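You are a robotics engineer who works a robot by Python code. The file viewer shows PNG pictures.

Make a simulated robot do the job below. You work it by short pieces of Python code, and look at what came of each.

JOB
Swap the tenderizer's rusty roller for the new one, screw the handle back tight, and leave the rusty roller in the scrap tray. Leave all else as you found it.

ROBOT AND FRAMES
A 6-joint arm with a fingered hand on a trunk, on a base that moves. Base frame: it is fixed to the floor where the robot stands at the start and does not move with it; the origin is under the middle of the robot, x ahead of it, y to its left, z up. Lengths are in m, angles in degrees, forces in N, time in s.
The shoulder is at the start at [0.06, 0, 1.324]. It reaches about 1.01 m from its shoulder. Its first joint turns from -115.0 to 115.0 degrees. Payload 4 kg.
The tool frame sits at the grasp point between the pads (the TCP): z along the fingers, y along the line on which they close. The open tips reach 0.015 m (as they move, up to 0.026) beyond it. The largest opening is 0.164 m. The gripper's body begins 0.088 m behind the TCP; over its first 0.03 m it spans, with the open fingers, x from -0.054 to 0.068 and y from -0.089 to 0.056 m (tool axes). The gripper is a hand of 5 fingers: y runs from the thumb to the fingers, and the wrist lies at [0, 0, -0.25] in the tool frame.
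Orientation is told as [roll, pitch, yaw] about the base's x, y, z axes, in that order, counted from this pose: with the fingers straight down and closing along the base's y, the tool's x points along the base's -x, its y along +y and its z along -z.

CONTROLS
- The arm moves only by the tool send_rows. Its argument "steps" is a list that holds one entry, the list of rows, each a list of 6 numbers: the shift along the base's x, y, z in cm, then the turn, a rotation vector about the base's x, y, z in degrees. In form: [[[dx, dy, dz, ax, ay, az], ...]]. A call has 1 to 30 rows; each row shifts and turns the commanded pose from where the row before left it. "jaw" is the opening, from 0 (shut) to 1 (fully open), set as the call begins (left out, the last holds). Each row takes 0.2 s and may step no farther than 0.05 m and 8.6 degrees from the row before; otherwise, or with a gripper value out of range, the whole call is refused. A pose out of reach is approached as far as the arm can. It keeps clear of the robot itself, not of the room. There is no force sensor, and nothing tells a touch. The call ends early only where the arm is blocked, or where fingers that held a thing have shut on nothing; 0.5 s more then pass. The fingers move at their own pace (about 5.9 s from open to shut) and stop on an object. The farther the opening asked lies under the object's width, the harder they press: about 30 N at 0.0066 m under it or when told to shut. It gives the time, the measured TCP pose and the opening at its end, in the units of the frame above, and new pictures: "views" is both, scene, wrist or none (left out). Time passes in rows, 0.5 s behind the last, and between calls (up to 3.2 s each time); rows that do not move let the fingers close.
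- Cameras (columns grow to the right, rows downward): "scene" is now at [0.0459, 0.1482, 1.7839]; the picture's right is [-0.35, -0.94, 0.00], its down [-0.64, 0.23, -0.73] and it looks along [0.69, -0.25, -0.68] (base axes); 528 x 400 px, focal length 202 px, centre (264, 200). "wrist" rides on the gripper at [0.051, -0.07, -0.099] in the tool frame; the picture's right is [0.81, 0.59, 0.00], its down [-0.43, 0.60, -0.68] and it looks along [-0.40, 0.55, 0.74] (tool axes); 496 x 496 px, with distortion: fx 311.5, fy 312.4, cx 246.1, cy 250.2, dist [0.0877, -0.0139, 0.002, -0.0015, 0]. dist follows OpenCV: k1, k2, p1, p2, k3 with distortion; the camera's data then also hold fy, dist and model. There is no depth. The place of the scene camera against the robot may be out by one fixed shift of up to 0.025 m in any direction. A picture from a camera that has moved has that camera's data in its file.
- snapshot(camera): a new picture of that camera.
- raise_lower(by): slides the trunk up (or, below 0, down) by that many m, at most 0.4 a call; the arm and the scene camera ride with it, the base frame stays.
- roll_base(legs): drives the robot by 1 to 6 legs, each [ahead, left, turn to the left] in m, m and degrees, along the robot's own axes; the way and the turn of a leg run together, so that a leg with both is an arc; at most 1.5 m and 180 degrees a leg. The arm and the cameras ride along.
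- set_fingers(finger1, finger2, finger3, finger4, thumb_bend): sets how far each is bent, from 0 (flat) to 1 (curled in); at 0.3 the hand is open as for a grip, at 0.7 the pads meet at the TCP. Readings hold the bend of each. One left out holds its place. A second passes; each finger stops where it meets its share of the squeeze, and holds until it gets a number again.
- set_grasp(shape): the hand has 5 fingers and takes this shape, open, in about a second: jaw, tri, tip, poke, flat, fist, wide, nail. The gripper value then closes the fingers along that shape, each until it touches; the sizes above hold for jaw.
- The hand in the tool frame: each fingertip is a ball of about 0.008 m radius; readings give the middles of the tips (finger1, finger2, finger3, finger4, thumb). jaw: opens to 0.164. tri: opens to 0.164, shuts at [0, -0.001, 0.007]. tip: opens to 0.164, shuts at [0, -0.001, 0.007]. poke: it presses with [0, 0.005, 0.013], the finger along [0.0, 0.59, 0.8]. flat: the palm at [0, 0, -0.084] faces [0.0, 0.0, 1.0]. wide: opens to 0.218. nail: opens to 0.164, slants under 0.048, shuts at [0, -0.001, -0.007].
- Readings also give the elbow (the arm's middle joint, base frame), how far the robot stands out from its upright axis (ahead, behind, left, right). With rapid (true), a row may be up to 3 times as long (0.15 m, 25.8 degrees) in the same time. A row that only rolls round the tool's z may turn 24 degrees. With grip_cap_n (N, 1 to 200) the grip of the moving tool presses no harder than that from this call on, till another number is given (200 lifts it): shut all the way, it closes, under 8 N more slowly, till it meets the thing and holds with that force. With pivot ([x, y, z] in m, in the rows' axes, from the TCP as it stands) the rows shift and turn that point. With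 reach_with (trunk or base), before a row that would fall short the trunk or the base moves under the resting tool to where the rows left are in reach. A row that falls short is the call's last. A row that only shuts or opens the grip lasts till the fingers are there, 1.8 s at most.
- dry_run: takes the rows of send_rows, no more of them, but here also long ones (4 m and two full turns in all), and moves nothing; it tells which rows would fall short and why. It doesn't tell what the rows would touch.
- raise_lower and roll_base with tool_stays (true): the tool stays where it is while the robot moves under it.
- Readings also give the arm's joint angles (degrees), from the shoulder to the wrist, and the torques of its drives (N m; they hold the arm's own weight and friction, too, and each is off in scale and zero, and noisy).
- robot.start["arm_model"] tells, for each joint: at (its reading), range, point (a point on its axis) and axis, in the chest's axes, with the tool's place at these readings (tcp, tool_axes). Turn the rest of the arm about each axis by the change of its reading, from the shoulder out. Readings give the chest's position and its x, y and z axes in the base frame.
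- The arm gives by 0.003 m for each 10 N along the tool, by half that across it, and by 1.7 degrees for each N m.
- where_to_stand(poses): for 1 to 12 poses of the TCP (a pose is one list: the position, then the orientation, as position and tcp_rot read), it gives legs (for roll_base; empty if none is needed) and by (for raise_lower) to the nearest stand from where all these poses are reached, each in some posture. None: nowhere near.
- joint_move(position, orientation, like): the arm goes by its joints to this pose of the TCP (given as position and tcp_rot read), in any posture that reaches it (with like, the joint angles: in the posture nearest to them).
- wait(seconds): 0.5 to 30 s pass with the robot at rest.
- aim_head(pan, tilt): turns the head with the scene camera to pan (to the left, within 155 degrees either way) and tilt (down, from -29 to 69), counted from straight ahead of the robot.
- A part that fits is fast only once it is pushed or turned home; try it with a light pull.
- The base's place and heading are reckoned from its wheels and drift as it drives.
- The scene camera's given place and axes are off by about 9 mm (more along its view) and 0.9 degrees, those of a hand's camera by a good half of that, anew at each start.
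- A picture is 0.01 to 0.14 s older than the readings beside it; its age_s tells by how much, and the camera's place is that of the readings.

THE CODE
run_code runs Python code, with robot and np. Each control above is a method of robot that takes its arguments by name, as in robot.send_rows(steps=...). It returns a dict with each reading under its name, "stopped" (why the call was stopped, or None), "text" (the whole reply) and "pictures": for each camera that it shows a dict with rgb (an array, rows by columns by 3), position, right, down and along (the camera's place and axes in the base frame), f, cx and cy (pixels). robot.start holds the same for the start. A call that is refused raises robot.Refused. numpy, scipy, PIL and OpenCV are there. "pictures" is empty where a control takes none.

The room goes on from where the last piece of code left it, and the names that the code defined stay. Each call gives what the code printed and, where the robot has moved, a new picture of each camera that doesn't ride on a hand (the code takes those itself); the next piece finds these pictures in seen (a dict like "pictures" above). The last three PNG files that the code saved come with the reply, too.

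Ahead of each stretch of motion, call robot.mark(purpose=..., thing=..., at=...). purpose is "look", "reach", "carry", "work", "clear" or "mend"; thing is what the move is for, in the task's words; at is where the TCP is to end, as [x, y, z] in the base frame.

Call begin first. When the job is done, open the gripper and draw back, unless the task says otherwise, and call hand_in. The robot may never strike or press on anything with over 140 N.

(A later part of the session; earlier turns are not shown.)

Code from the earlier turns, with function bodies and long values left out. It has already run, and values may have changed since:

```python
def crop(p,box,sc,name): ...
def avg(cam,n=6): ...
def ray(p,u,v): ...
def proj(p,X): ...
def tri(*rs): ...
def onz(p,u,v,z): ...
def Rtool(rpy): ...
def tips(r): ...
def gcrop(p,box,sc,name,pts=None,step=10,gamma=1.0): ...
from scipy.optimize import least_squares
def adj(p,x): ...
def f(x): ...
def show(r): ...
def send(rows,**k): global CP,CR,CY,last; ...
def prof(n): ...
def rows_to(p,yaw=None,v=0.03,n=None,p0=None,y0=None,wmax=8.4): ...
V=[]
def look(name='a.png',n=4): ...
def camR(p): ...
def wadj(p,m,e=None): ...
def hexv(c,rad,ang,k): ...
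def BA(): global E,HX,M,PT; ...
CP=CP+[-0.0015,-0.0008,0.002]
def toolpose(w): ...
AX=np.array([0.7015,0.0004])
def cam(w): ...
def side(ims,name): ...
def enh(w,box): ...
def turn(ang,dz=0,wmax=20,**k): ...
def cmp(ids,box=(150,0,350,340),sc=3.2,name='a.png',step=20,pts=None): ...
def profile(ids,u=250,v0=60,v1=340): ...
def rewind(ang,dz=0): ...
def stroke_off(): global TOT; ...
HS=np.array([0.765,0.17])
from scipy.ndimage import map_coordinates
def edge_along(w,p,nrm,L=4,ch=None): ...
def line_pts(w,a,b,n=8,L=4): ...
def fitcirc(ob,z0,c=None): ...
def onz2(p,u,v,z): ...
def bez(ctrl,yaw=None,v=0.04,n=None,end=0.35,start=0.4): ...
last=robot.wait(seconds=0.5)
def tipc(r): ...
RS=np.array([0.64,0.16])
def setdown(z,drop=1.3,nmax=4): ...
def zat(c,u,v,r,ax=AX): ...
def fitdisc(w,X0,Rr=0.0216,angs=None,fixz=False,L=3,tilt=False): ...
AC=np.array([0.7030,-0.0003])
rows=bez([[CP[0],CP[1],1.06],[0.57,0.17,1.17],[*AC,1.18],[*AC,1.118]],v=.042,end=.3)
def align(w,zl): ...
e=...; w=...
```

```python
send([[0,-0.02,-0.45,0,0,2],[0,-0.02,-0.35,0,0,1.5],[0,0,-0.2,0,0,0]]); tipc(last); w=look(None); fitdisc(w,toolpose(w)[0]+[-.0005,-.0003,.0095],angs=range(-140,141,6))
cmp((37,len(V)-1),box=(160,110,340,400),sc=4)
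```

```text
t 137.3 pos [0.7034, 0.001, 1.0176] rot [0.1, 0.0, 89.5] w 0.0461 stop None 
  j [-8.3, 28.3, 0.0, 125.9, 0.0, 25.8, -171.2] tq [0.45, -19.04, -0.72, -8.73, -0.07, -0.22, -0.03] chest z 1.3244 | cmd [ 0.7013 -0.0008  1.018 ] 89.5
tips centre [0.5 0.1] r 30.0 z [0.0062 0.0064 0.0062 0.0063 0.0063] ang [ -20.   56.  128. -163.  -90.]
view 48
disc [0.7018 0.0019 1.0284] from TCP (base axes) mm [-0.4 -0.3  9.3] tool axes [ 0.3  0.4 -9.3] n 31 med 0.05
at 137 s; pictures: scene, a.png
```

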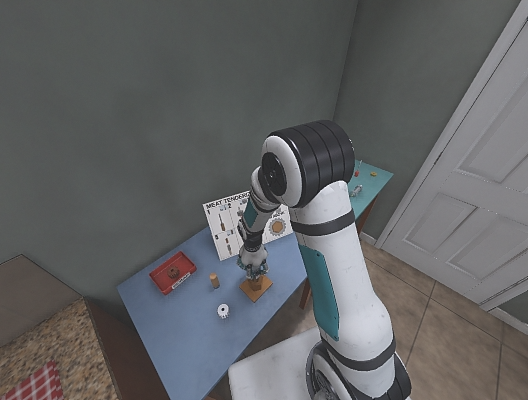

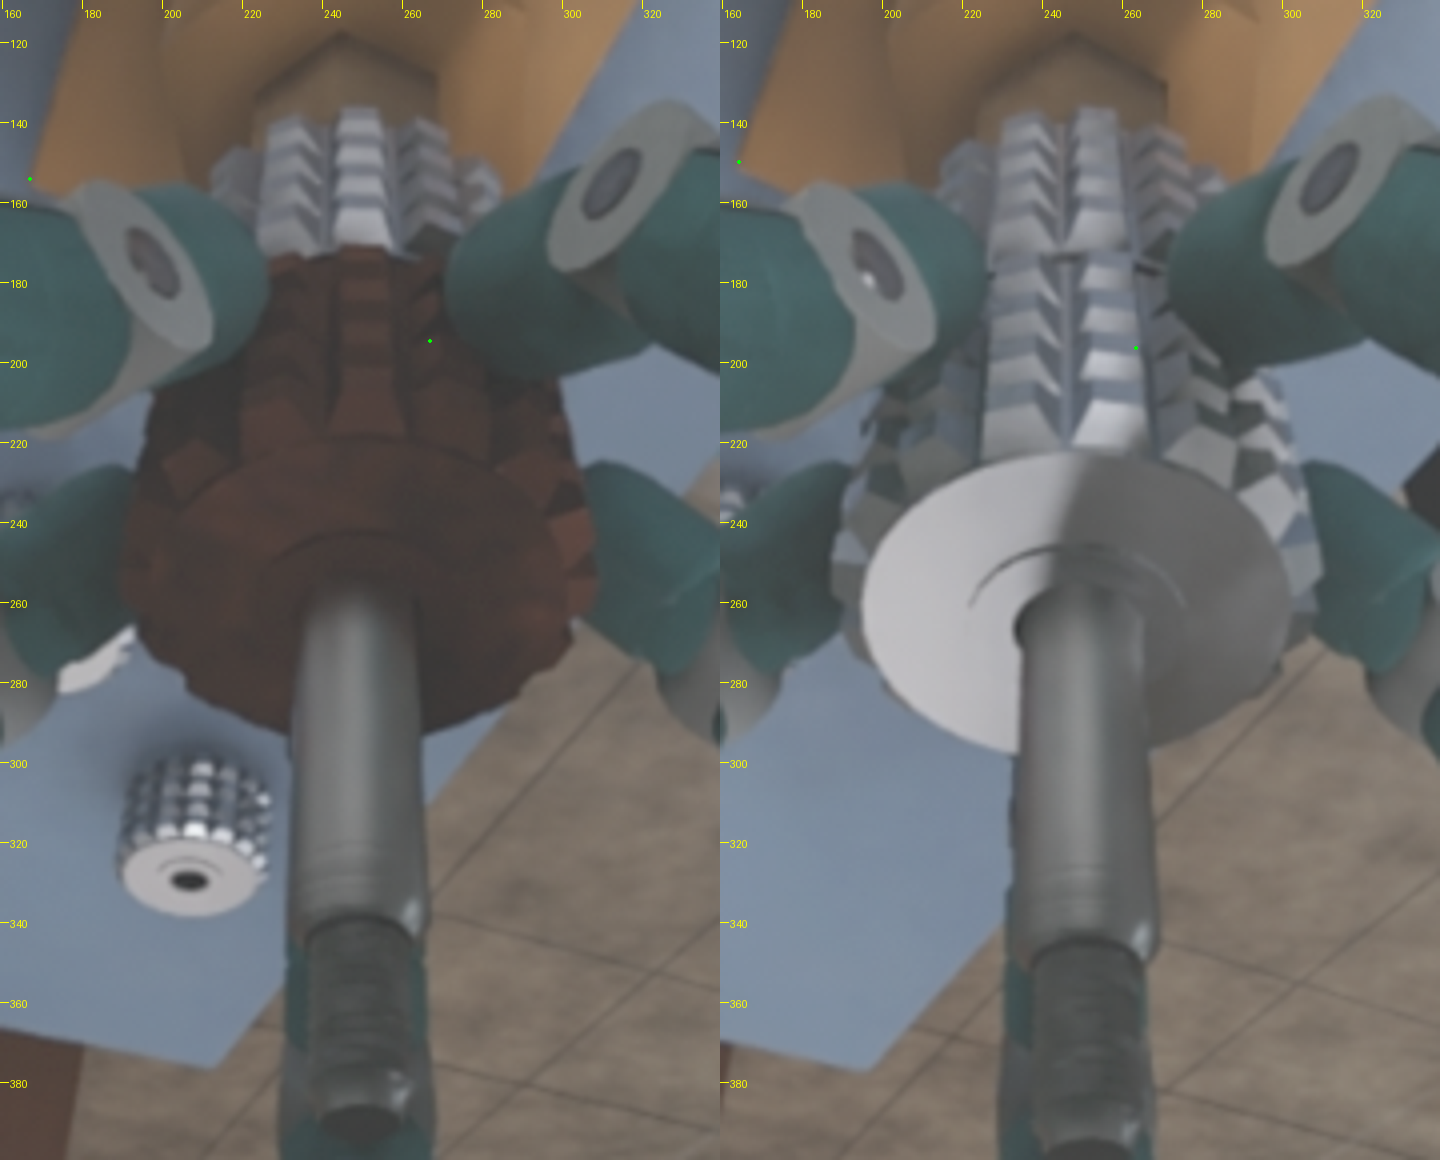

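```python
robot.mark(purpose='clear',thing="new roller",at=[*AX,1.11])
send([[0,0,0.1,0,0,0],[0]*6,[0]*6],jaw=0.42)
robot.mark(purpose='reach',thing="top roller",at=[*RS,0.878])
up=[[0,0,d,0,0,0] for d in (1.5,3.0,3.6)]
CP0=CP.copy(); CP=CP+[0,0,.081]
rows=up+bez([[CP[0],CP[1],1.17],[*RS,1.16],[*RS,1.08],[*RS,0.90]],yaw=86,v=.045,start=.9); CP=CP0
print((CP+np.cumsum(np.array(rows)[:,:3],0)/100).round(3))
send(rows); w=look('a.png'); X=fitdisc(w,[0.6385,0.1619,0.8865])
```

```text
t 139.1 pos [0.7033, 0.0007, 1.0193] rot [0.1, 0.1, 89.4] w 0.0693 stop None 
  j [-8.3, 28.3, 0.0, 126.0, 0.0, 25.7, -171.1] tq [-0.02, -20.27, -1.65, -8.15, -0.15, -0.07, 0.04] chest z 1.3243 | cmd [ 0.7013 -0.0008  1.019 ] 89.5
[[ 0.701 -0.001  1.034]
 [ 0.701 -0.001  1.064]
 [ 0.701 -0.001  1.1  ]
 [ 0.695  0.017  1.131]
 [ 0.68   0.055  1.142]
 [ 0.665  0.094  1.133]
 [ 0.653  0.125  1.107]
 [ 0.646  0.145  1.07 ]
 [ 0.642  0.155  1.029]
 [ 0.641  0.159  0.986]
 [ 0.64   0.16   0.944]
 [ 0.64   0.16   0.915]
 [ 0.64   0.16   0.9  ]]
t 142.2 pos [0.6422, 0.1617, 0.8994] rot [0.1, -0.2, 85.8] w 0.0693 stop None 
  j [-32.1, 47.1, 0.0, 120.4, 1.0, 12.4, -144.7] tq [-0.38, -23.67, -0.98, -5.5, -0.19, 0.02, 0.1] chest z 1.3248 | cmd [0.64 0.16 0.9 ] 86.0
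view 49
disc [0.6388 0.1613 0.8866] from TCP (base axes) mm [ -2.4  -0.4 -12.5] tool axes [ 0.6  2.4 12.5] n 60 med 0.1
at 142 s; pictures: scene, a.png
```

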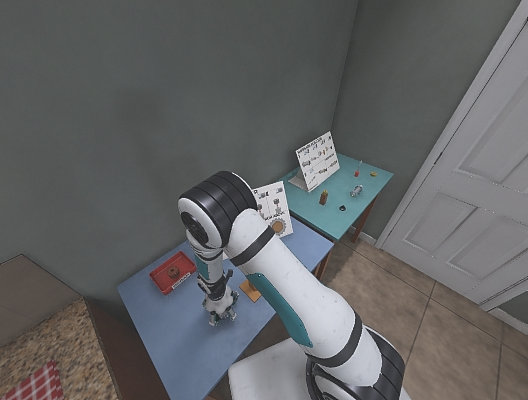

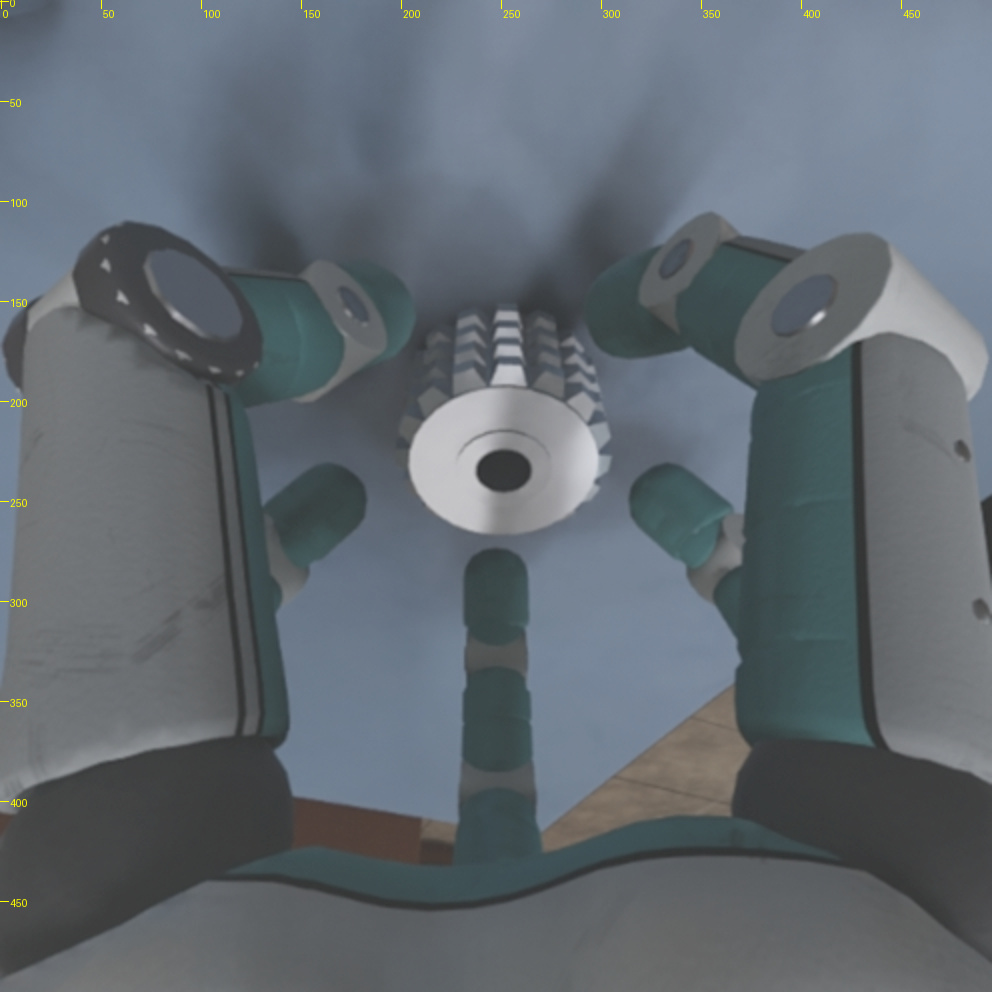

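```python
send([[-0.12,-0.02,-1.4,0,0,0],[-0.03,0,-0.8,0,0,0]],jaw=0.36)
send([[0]*6]*5,jaw=0.25); tipc(last); w=look(None); fitdisc(w,X)
cmp((34,len(V)-1),box=(160,130,340,330),sc=4)
```

```text
t 143.0 pos [0.6414, 0.1595, 0.8762] rot [0.1, -0.2, 85.8] w 0.06 stop None 
  j [-32.1, 50.5, 0.0, 119.0, 1.1, 10.4, -144.9] tq [0.01, -24.06, -1.18, -4.55, -0.22, -0.17, 0.1] chest z 1.3247 | cmd [0.6385 0.1598 0.878 ] 86.0
t 144.7 pos [0.641, 0.1598, 0.8757] rot [0.1, -0.2, 85.8] w 0.0489 stop None 
  j [-32.2, 50.6, 0.0, 119.0, 1.1, 10.3, -144.8] tq [-0.08, -24.76, -1.64, -5.35, -0.12, -0.16, 0.06] chest z 1.3247 | cmd [0.6385 0.1598 0.878 ] 86.0
tips centre [-0.3 -0.9] r 29.6 z [0.0063 0.0067 0.0046 0.0061 0.0062] ang [ -18.   55.  125. -163.  -90.]
view 50
disc [0.6392 0.1607 0.8862] from TCP (base axes) mm [-0.3  0.   9.7] tool axes [-0.   0.3 -9.7] n 59 med 0.1
at 145 s; pictures: scene, a.png
```

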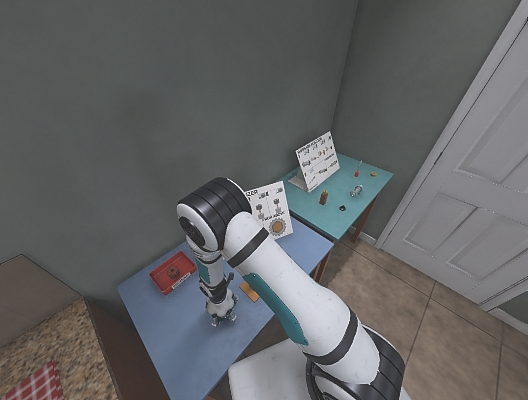

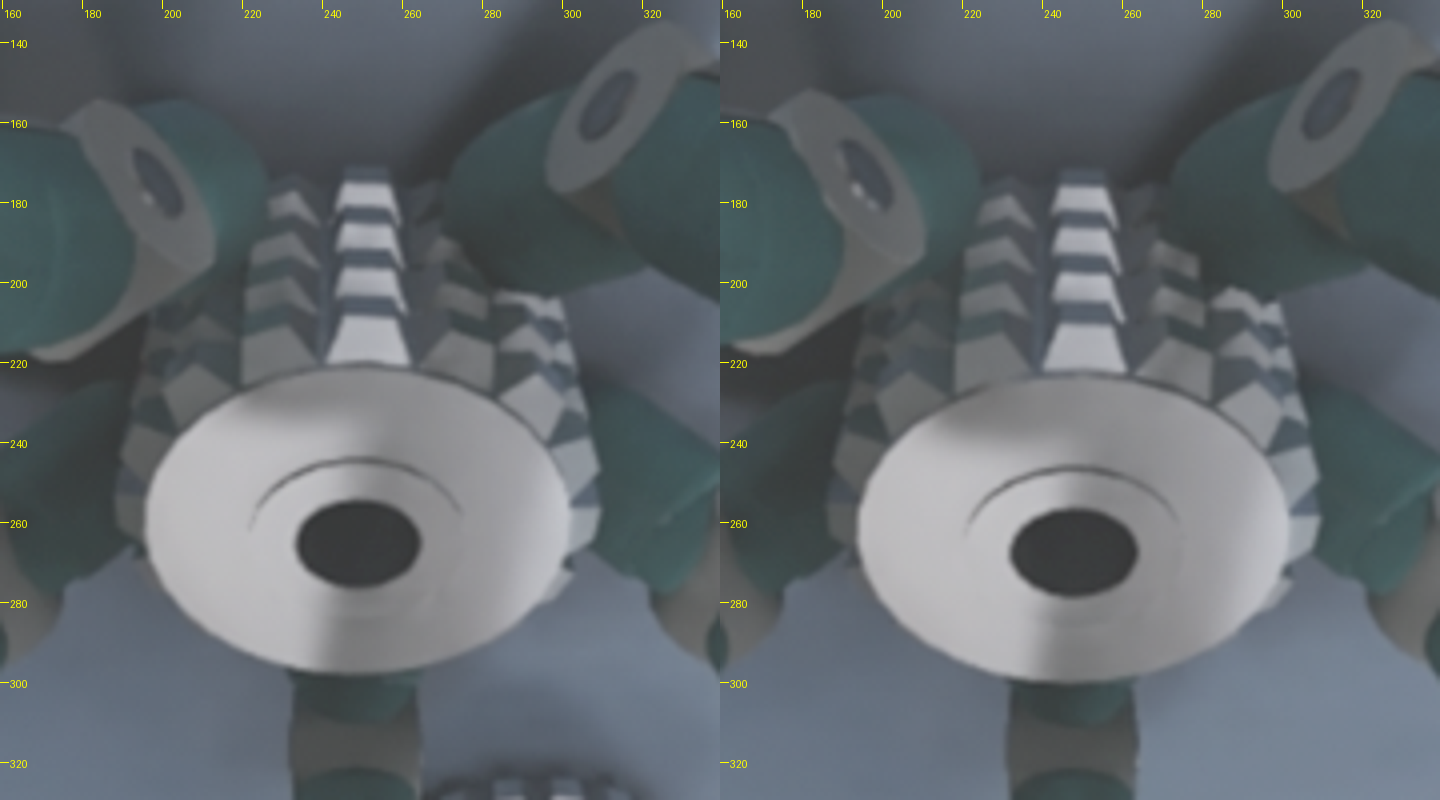

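```python
robot.mark(purpose='carry',thing="top roller",at=[*AX,1.055])
AC=np.array([0.7014,-0.0004])
rows=bez([[CP[0],CP[1],1.10],[0.645,0.15,1.18],[*AC,1.185],[*AC,1.12]],v=.042,end=.3)
print((CP+np.cumsum(np.array(rows)[:,:3],0)/100).round(3))
send(rows); tipc(last); w=look(None)
e=align(w,1.0285); cmp((33,len(V)-1),box=(160,60,340,330),sc=4)
```

```text
[[ 0.639  0.16   0.894]
 [ 0.639  0.16   0.927]
 [ 0.639  0.158  0.968]
 [ 0.64   0.156  1.008]
 [ 0.643  0.15   1.049]
 [ 0.647  0.139  1.088]
 [ 0.655  0.121  1.123]
 [ 0.666  0.092  1.149]
 [ 0.68   0.055  1.159]
 [ 0.694  0.018  1.151]
 [ 0.701  0.002  1.132]
 [ 0.701 -0.     1.12 ]]
t 147.6 pos [0.7026, -0.0005, 1.1191] rot [0.2, -0.3, 85.9] w 0.0491 stop None 
  j [-8.0, 14.3, 0.0, 126.0, 0.4, 39.8, -168.1] tq [-0.88, -18.56, -1.0, -11.34, -0.27, -0.24, 0.1] chest z 1.3237 | cmd [ 0.7014 -0.0004  1.12  ] 86.0
tips centre [-0.3 -0.8] r 29.6 z [0.0063 0.0059 0.0046 0.0061 0.0062] ang [ -18.   53.  126. -163.  -90.]
view 51
disc [0.7017 0.0001 1.1316] from TCP (base axes) mm [-0.1 -0.1  9.8] tool axes [ 0.1  0.1 -9.8] n 41 med 0.09
disc [0.7001 0.001  1.0296] from TCP (base axes) mm [ -1.7   0.8 -92.2] tool axes [-0.5  1.5 92.2] n 45 med 0.15
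axle - held (mm) [-1.66  0.92]
at 148 s; pictures: scene, a.png
```

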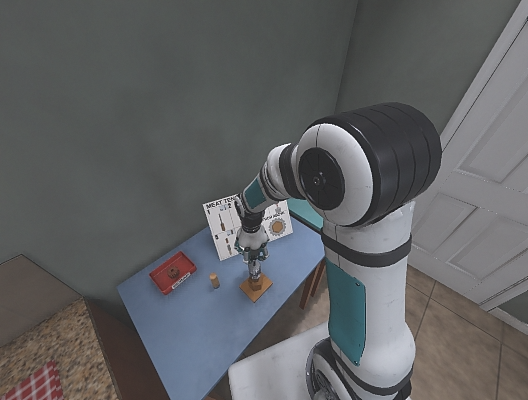

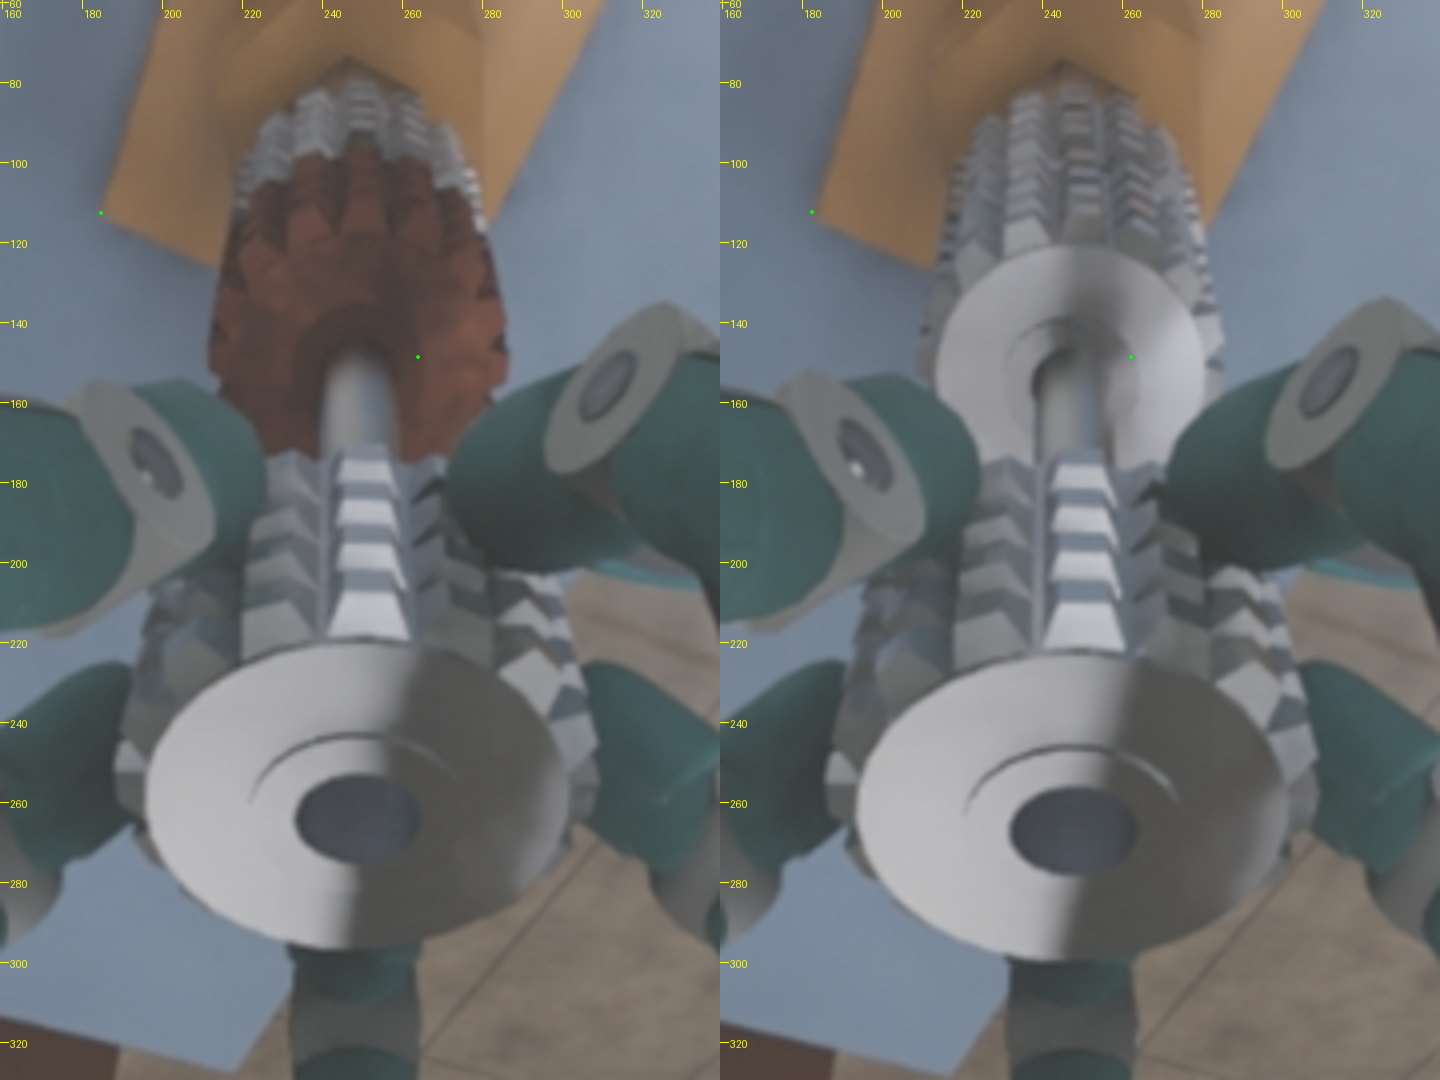

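```python
send([[-0.10,0.07,-0.5,0,0,0],[0,0,-0.55,0,0,0],[0,0,-0.5,0,0,0],[0,0,-0.45,0,0,0]]); tipc(last); w=look(None,2); e=align(w,1.0285)
if last['position'][2]-CP[2]<0.002 and np.linalg.norm(e)<.0016:
    e=np.clip(e+[.0003,.0002],-.0008,.0008)
    send([[e[0]*100,e[1]*100,-.4,0,0,0]]+[[0,0,-d,0,0,0] for d in (0.5,0.5,0.6)]); tipc(last)
    if last['position'][2]-CP[2]<0.002 and not last['stopped']:
        send([[0,0,-d,0,0,0] for d in (0.8,1.0,0.6,0.35)]); tipc(last); w=look(None); fitdisc(w,toolpose(w)[0]+[-.0005,-.0003,.0095],angs=range(-150,151,6))
cmp((32,len(V)-1),box=(160,110,340,330),sc=4)
```

```text
t 148.8 pos [0.7014, 0.0013, 1.1007] rot [0.1, 0.0, 85.8] w 0.0491 stop None 
  j [-8.2, 16.5, 0.0, 126.7, 0.3, 36.8, -167.9] tq [0.17, -18.93, -0.9, -10.8, -0.02, -0.18, -0.07] chest z 1.3237 | cmd [0.7004 0.0003 1.1   ] 86.0
tips centre [-0.7 -0.9] r 29.9 z [0.0063 0.0059 0.0046 0.0051 0.0062] ang [ -17.   53.  125. -162.  -89.]
view 52
disc [0.7002 0.0029 1.1099] from TCP (base axes) mm [ 0.1 -0.2  9.8] tool axes [ 0.2 -0.  -9.8] n 42 med 0.1
disc [ 0.7056 -0.0026  1.0454] from TCP (base axes) mm [  5.5  -5.7 -54.7] tool axes [ 5.5 -6.1 54.7] n 21 med 0.13
axle - held (mm) [ 5.42 -5.47]
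at 149 s; pictures: scene, a.png
```

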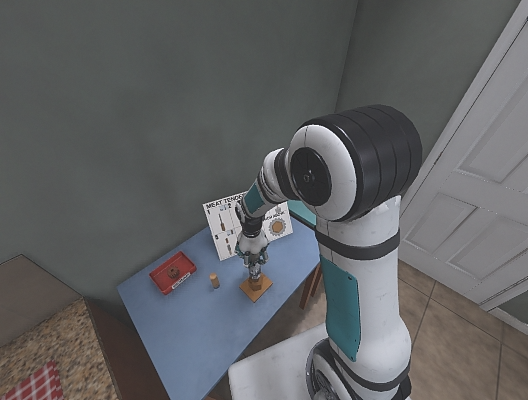

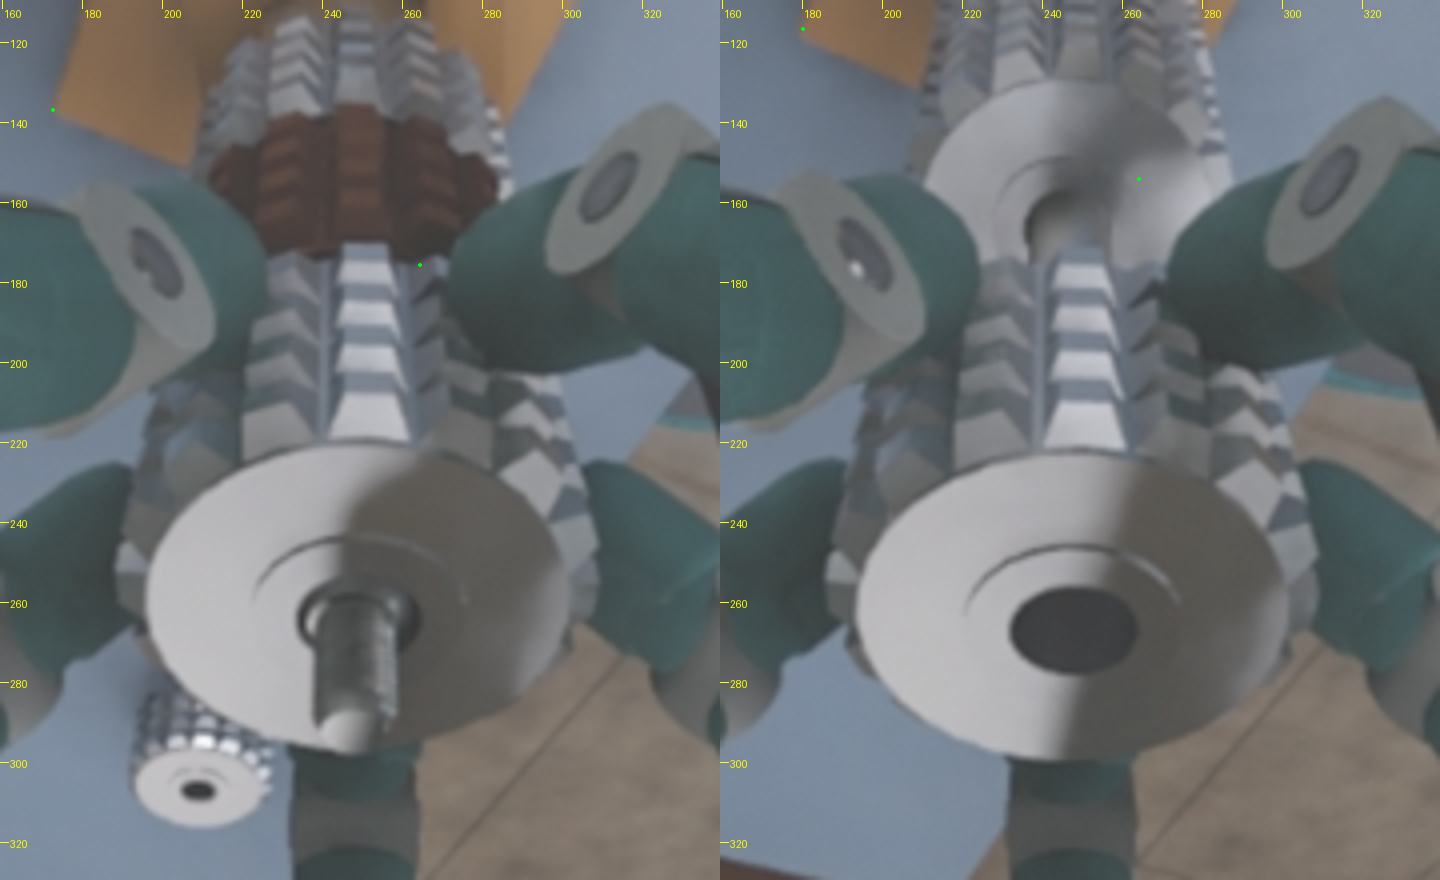

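```python
w=V[52]; c=cam(w); E_=onz2(c,247,129.6,1.029); d=E_[:2]-c['position'][:2]; cen=E_[:2]+0.0216*d/np.linalg.norm(d); e=cen-[0.7002,0.0029]; print(cen,e*1000)
assert np.linalg.norm(e)<.002
e=np.clip(e*.7,-.0008,.0008)
send([[e[0]*100,e[1]*100,-.4,0,0,0]]+[[0,0,-d,0,0,0] for d in (0.5,0.5,0.6)]); tipc(last)
if last['position'][2]-CP[2]<0.002 and not last['stopped']:
    send([[0,0,-d,0,0,0] for d in (0.8,1.0,0.6,0.35)]); tipc(last); w=look(None); fitdisc(w,toolpose(w)[0]+[-.0005,-.0003,.0095],angs=range(-150,151,6))
cmp((32,len(V)-1),box=(160,110,340,330),sc=4)
```

```text
[0.70083626 0.00190725] [ 0.63625834 -0.99274791]
t 149.9 pos [0.7019, 0.001, 1.0796] rot [0.1, 0.0, 85.8] w 0.0491 stop None 
  j [-8.3, 19.3, 0.0, 126.8, 0.3, 33.9, -167.8] tq [-0.5, -19.68, -1.0, -10.18, -0.21, -0.17, 0.08] chest z 1.3237 | cmd [ 0.7008 -0.0004  1.08  ] 86.0
tips centre [-0.7 -0.9] r 29.9 z [0.0063 0.0059 0.0046 0.0051 0.0062] ang [ -17.   53.  125. -162.  -89.]
t 150.9 pos [0.7026, 0.0009, 1.0534] rot [0.1, 0.0, 85.8] w 0.0491 stop None 
  j [-8.2, 23.1, 0.0, 126.5, 0.4, 30.4, -168.0] tq [0.1, -17.01, -0.99, -8.6, -0.18, -0.56, -0.04] chest z 1.3239 | cmd [ 0.7008 -0.0004  1.0525] 86.0
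tips centre [-0.7 -0.9] r 29.9 z [0.0063 0.0059 0.0046 0.0051 0.0062] ang [ -17.   53.  125. -162.  -89.]
view 53
disc [0.7026 0.0009 1.0645] from TCP (base axes) mm [ 0.2 -0.4 10.3] tool axes [  0.3  -0.2 -10.3] n 35 med 0.01
at 151 s; pictures: scene, a.png
```

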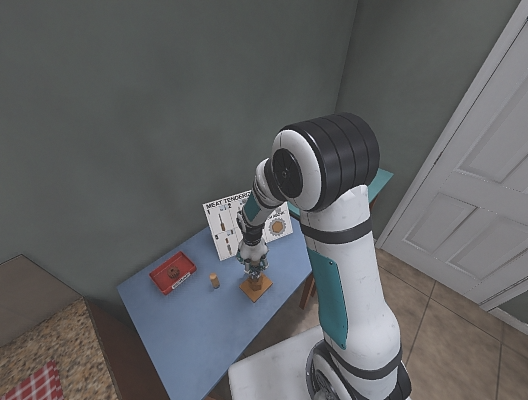

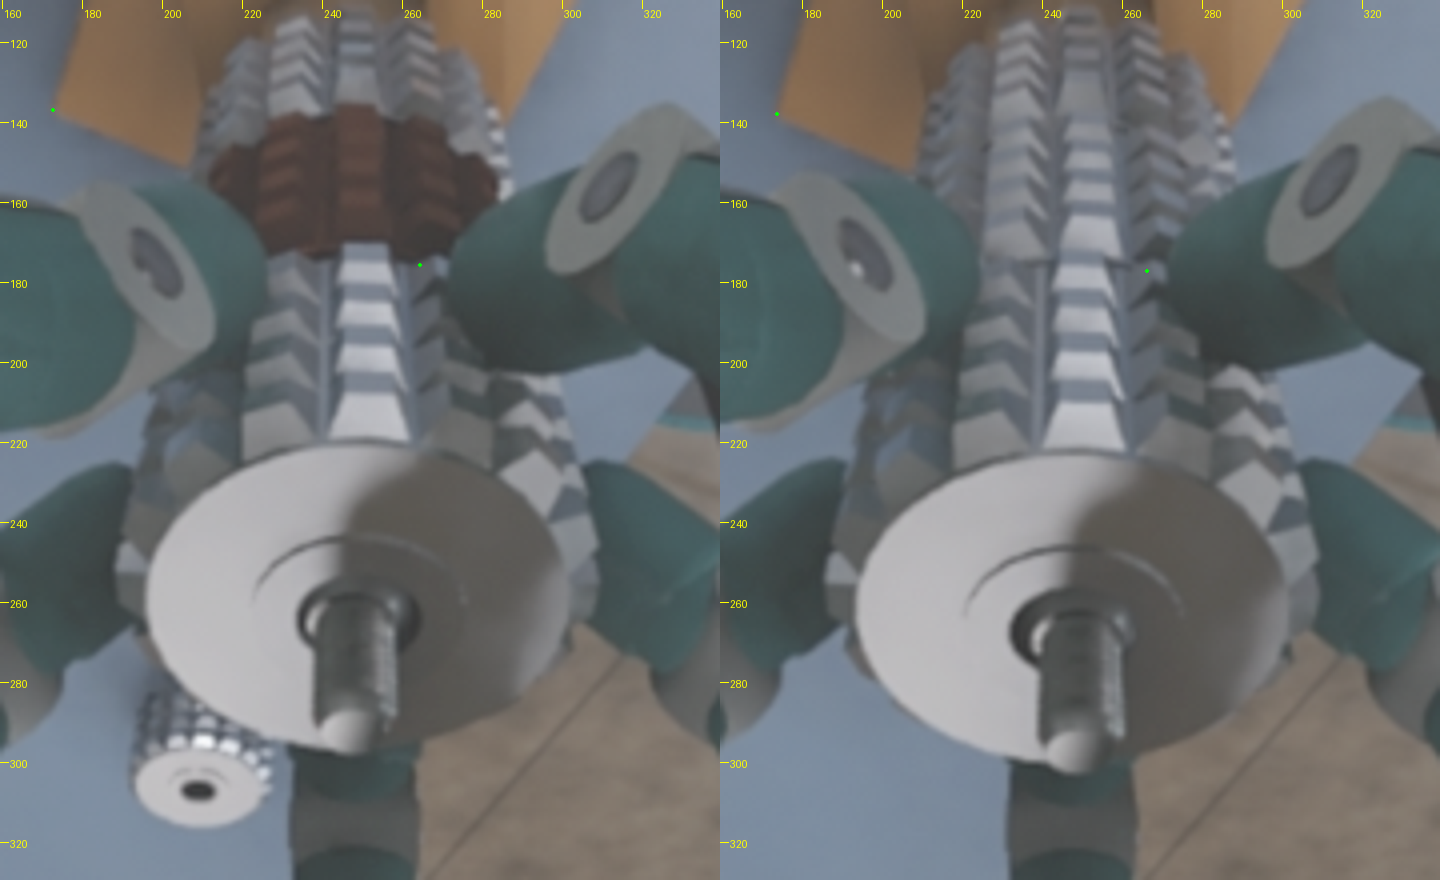

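```python
robot.mark(purpose='clear',thing="top roller",at=[*AX,1.11])
send([[0,0,0.2,0,0,0],[0]*6,[0]*6],jaw=0.40)
robot.mark(purpose='reach',thing="tenderizer's handle",at=[*HS,0.917])
up=[[0,0,d,0,0,0] for d in (1.5,3.0)]
CP0=CP.copy(); CP=CP+[0,0,.045]
rows=up+bez([[CP[0],CP[1],1.17],[*HS,1.16],[*HS,1.10],[*HS,0.917]],v=.045,start=.9,end=.3); CP=CP0
print((CP+np.cumsum(np.array(rows)[:,:3],0)/100).round(3))
send(rows); w=look(None); print(toolpose(w)[0],toolpose(V[27])[0],toolpose(V[28])[0])
cmp((27,28,len(V)-1),box=(190,130,310,340),sc=4.2); profile((27,28,len(V)-1))
```

```text
t 152.0 pos [0.7015, 0.0011, 1.0545] rot [0.1, 0.0, 85.8] w 0.0639 stop None 
  j [-8.2, 22.9, 0.0, 126.8, 0.4, 30.3, -168.0] tq [0.08, -19.15, -0.89, -8.99, -0.08, -0.16, 0.04] chest z 1.3237 | cmd [ 0.7008 -0.0004  1.0545] 86.0
[[ 0.701 -0.     1.07 ]
 [ 0.701 -0.     1.1  ]
 [ 0.708  0.018  1.131]
 [ 0.722  0.056  1.143]
 [ 0.737  0.095  1.138]
 [ 0.75   0.13   1.118]
 [ 0.759  0.153  1.084]
 [ 0.763  0.164  1.043]
 [ 0.764  0.169  1.   ]
 [ 0.765  0.17   0.958]
 [ 0.765  0.17   0.93 ]
 [ 0.765  0.17   0.917]]
t 154.9 pos [0.7635, 0.1703, 0.9167] rot [0.1, 0.0, 85.8] w 0.0641 stop None 
  j [-25.9, 52.3, 0.0, 100.5, 0.5, 27.1, -150.4] tq [-0.24, -28.1, -0.86, -8.29, -0.26, -0.21, 0.14] chest z 1.3255 | cmd [0.765 0.17  0.917] 86.0
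view 54
[0.76425185 0.17177243 0.91627347] [0.76495938 0.17141693 0.91724291] [0.76323812 0.17074503 0.91533467]
27 [(161.1, 6), (163.3, 8), (323.8, 13)]
28 [(163.2, 5), (165.0, 8), (328.3, 11)]
54 [(163.0, 6), (325.0, 5), (331.5, 5)]
at 155 s; pictures: scene, a.png
```

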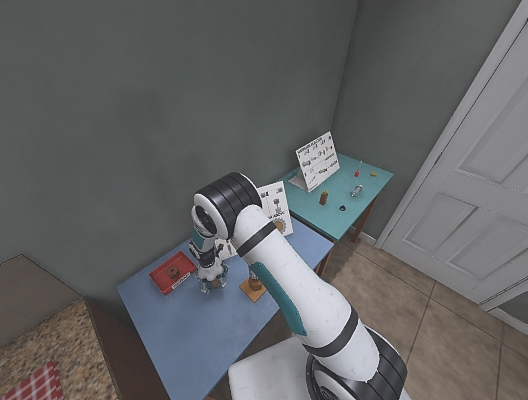

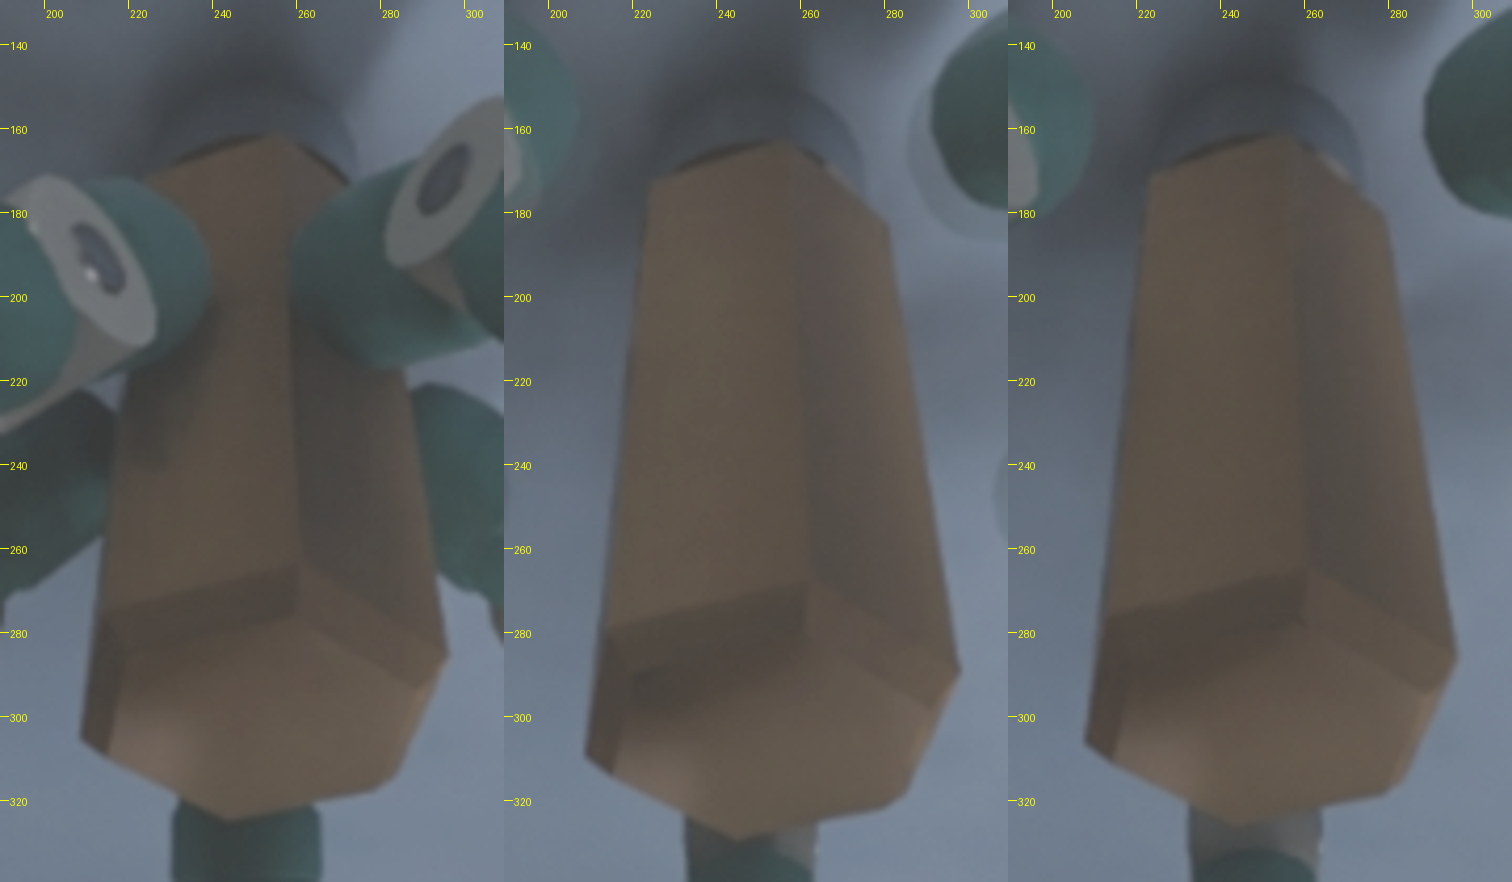

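```python
send([[0]*6],jaw=0.15); tipc(last); w=look(None,2)
if abs(last['width']-0.029)<0.005:
    robot.mark(purpose='carry',thing="tenderizer's handle",at=[*AX,1.14])
    AC=np.array([0.7022,0.0002])
    rows=bez([[CP[0],CP[1],1.14],[0.762,0.16,1.21],[*AC,1.22],[*AC,1.163]],v=.042,end=.3)
    print((CP+np.cumsum(np.array(rows)[:,:3],0)/100).round(3))
    send(rows); tipc(last); w=look(None)
    for i in (25,len(V)-1): fitdisc(V[i],[0.7012,0.0004,1.063],angs=range(-105,106,5))
cmp((24,25,len(V)-1),box=(190,90,310,340),sc=4.2); profile((24,25,len(V)-1))
```

```text
t 156.6 pos [0.7635, 0.1704, 0.9167] rot [0.1, 0.0, 85.8] w 0.0283 stop None 
  j [-25.9, 52.2, 0.0, 100.6, 0.4, 27.1, -150.4] tq [-0.05, -27.72, -0.78, -8.82, -0.08, -0.07, 0.03] chest z 1.3255 | cmd [0.765 0.17  0.917] 86.0
tips centre [-1.3  0.1] r 21.3 z [0.0052 0.0062 0.0062 0.006  0.0061] ang [ -21.   49.  122. -158.  -86.]
view 55
[[0.765 0.17  0.933]
 [0.765 0.17  0.966]
 [0.764 0.169 1.007]
 [0.763 0.166 1.047]
 [0.761 0.159 1.087]
 [0.757 0.148 1.126]
 [0.749 0.127 1.16 ]
 [0.738 0.097 1.184]
 [0.725 0.06  1.195]
 [0.711 0.022 1.19 ]
 [0.703 0.003 1.175]
 [0.702 0.    1.163]]
t 159.4 pos [0.7048, 0.0015, 1.1619] rot [0.0, -0.2, 85.8] w 0.0282 stop None 
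  j [-8.3, 9.5, 0.0, 124.5, 0.3, 46.1, -167.8] tq [-0.53, -16.3, -0.99, -12.44, -0.25, -0.23, 0.14] chest z 1.3242 | cmd [0.7022 0.0002 1.163 ] 86.0
tips centre [-1.1  0.7] r 21.0 z [0.0061 0.0062 0.0051 0.006  0.0062] ang [ -19.   48.  129. -157.  -87.]
view 56
disc [ 0.6991 -0.0005  1.0644] from TCP (base axes) mm [  -0.6    1.  -116.3] tool axes [ -0.6   0.8 116.3] n 43 med 0.13
disc [0.7017 0.0012 1.0625] from TCP (base axes) mm [ -2.1  -1.6 -98.9] tool axes [ 2.1  1.9 98.9] n 43 med 0.13
24 [(68.2, 9), (72.4, 12), (78.8, 9), (80.9, 9), (83.2, 5), (85.8, 22), (103.3, 34), (105.9, 17), (108.1, 19), (110.5, 20), (113.1, 25), (115.6, 12), (118.1, 13), (121.0, 5), (127.9, 10), (130.1, 9), (143.6, 8), (147.5, 23), (160.9, 29), (162.7, 11), (275.6, 5)]
25 [(65.3, 7), (72.2, 15), (75.5, 6), (85.3, 24), (89.1, 16), (90.7, 10), (93.0, 13), (95.0, 11), (97.0, 9), (98.9, 8), (106.0, 34), (122.8, 9), (131.2, 31), (134.8, 10), (145.6, 14), (161.0, 34), (277.4, 9), (322.9, 5)]
56 [(61.2, 13), (63.9, 8), (67.2, 14), (71.1, 7), (74.2, 11), (77.0, 5), (80.3, 6), (85.3, 7), (86.7, 8), (89.1, 10), (91.8, 18), (94.0, 18), (96.1, 16), (97.9, 23), (100.1, 25), (102.1, 19), (104.6, 18), (107.0, 16), (114.5, 34), (131.9, 17), (134.0, 15), (140.4, 41), (143.9, 17), (150.1, 26), (164.8, 29)]
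at 159 s; pictures: scene, a.png
```

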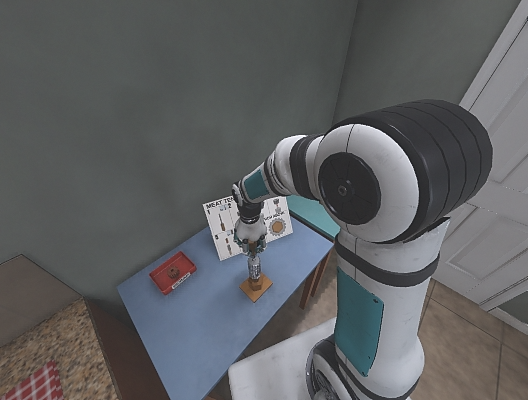

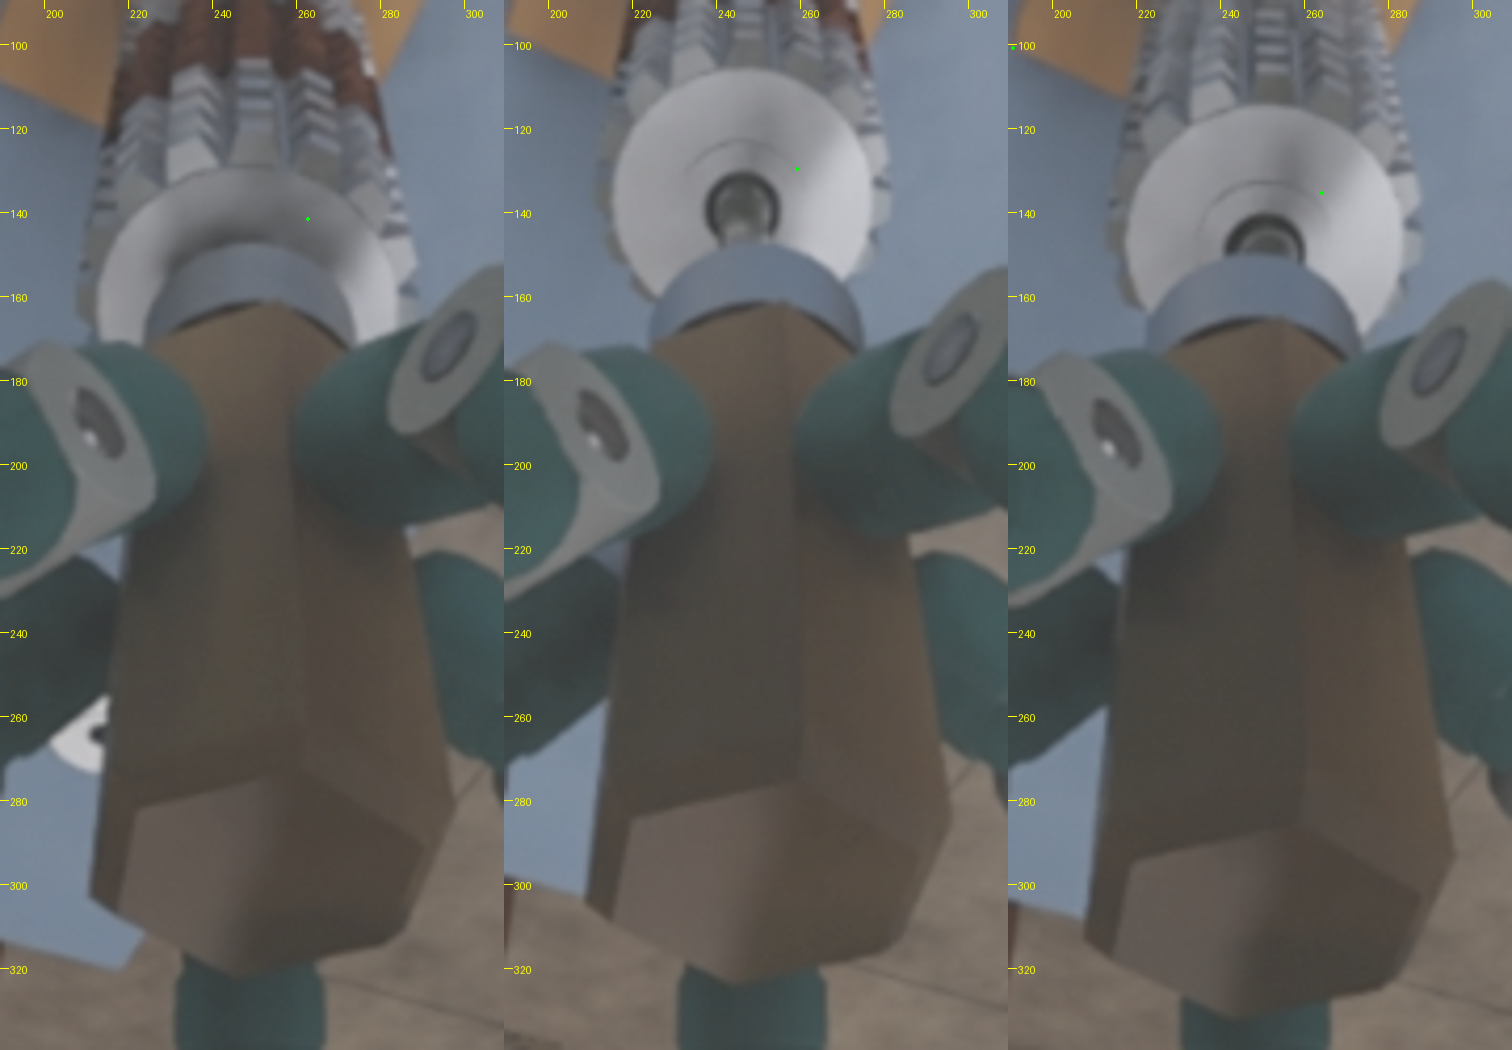

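```python
def arc(w,c0,z,R,a0=-70,a1=70,sign=1,L=3):
    c=cam(w); X=np.array([*c0,z]); az=np.arctan2(*(c['position']-X)[[1,0]]); a=az+np.radians(np.arange(a0,a1+1,5)); o=c['position']
    for l in (L+2,L,2):
        uv=proj(c,X+R*np.c_[np.cos(a),np.sin(a),0*a]); cen=proj(c,X)[0]; pts=[]
        for p in uv:
            n=(p-cen)/np.linalg.norm(p-cen); s=np.arange(-l,l+.01,.2); q=p+s[:,None]*n; I=map_coordinates(w['rgb'].astype(float).mean(2),[q[:,1],q[:,0]],order=1)
            g=np.gradient(np.convolve(np.r_[[I[0]]*2,I,[I[-1]]*2],np.ones(5)/5,'valid')); g=abs(g) if sign==0 else -g*sign; i=np.argmax(g)
            if g[i]*5>3: pts.append(q[i])
        P=np.array([onz2(c,*p,z)[:2] for p in pts]); s=least_squares(lambda x:(np.linalg.norm(P-x,axis=1)-R)*1000,X[:2],loss='cauchy',f_scale=.25,x_scale=.001); X[:2]=s.x
    return X[:2],np.median(abs(s.fun)).round(2),len(pts)
def ferr(i,drop):
    w=V[i]; p=toolpose(w)[0]; F=arc(w,p[:2],p[2]-drop,.0148,-80,80,0); D=arc(w,[0.7012,0.0005],1.0635,.0216,-85,85)
    print(i,'tcp',p.round(4),'ferrule',((F[0]-p[:2])*1000).round(1),F[1:],'disc',((D[0]-p[:2])*1000).round(1),D[1:],'disc-ferrule',((D[0]-F[0])*1000).round(2)); return D[0]-F[0]
for i in (23,24,25): ferr(i,0.0655)
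for i in (2,5,6): ferr(i,toolpose(V[i])[0][2]-1.0665)
e=ferr(56,0.0648)
```

```text
23 tcp [0.7006 0.0014 1.1409] ferrule [ 0.5 -1.3] (np.float64(0.13), 32) disc [-1.  -0.1] (np.float64(0.16), 25) disc-ferrule [-1.49  1.23]
24 tcp [0.7004 0.0014 1.1406] ferrule [ 0.  -1.5] (np.float64(0.12), 32) disc [-1.  -0.2] (np.float64(0.14), 34) disc-ferrule [-1.07  1.28]
25 tcp [ 0.6997 -0.0014  1.1807] ferrule [-0.  -1.8] (np.float64(0.11), 33) disc [-0.9  1.2] (np.float64(0.1), 35) disc-ferrule [-0.85  2.97]
2 tcp [0.7007 0.0023 1.1308] ferrule [ 0.9 -1.7] (np.float64(0.11), 31) disc [ 0.2 -1.5] (np.float64(0.22), 28) disc-ferrule [-0.66  0.2 ]
5 tcp [0.7008 0.0004 1.1313] ferrule [ 0.2 -0.8] (np.float64(0.11), 32) disc [-0.4 -0.7] (np.float64(0.21), 26) disc-ferrule [-0.53  0.15]
6 tcp [0.7007 0.0005 1.1308] ferrule [ 0.6 -1.3] (np.float64(0.09), 32) disc [-0.  -1.2] (np.float64(0.2), 33) disc-ferrule [-0.59  0.08]
56 tcp [0.7039 0.0028 1.1613] ferrule [-0.4 -0.3] (np.float64(0.09), 33) disc [-1.9 -1.8] (np.float64(0.1), 35) disc-ferrule [-1.44 -1.51]
at 159 s; pictures: none, as the robot has not moved
```

```python
send([[-0.06,-0.18,-0.7,0,0,0],[-0.02,-0.05,-0.5,0,0,0]]); tipc(last); w=look(None); e=ferr(57,0.0648)
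cmp((24,56,57),box=(190,90,310,340),sc=4.2)
```

```text
t 160.9 pos [0.703, -0.0009, 1.1505] rot [0.0, -0.1, 85.8] w 0.0282 stop None 
  j [-8.0, 10.4, 0.0, 125.4, 0.3, 44.2, -168.1] tq [0.09, -17.09, -1.06, -11.38, -0.07, -0.15, 0.03] chest z 1.3242 | cmd [ 0.7014 -0.0021  1.151 ] 86.0
tips centre [-1.1  0.7] r 21.0 z [0.0061 0.0062 0.0051 0.006  0.0062] ang [ -19.   48.  129. -157.  -87.]
view 57
57 tcp [0.7012 0.0002 1.1513] ferrule [-0.5 -0.4] (np.float64(0.11), 33) disc [-0.4  1.7] (np.float64(0.14), 35) disc-ferrule [0.12 2.08]
at 161 s; pictures: scene, a.png
```

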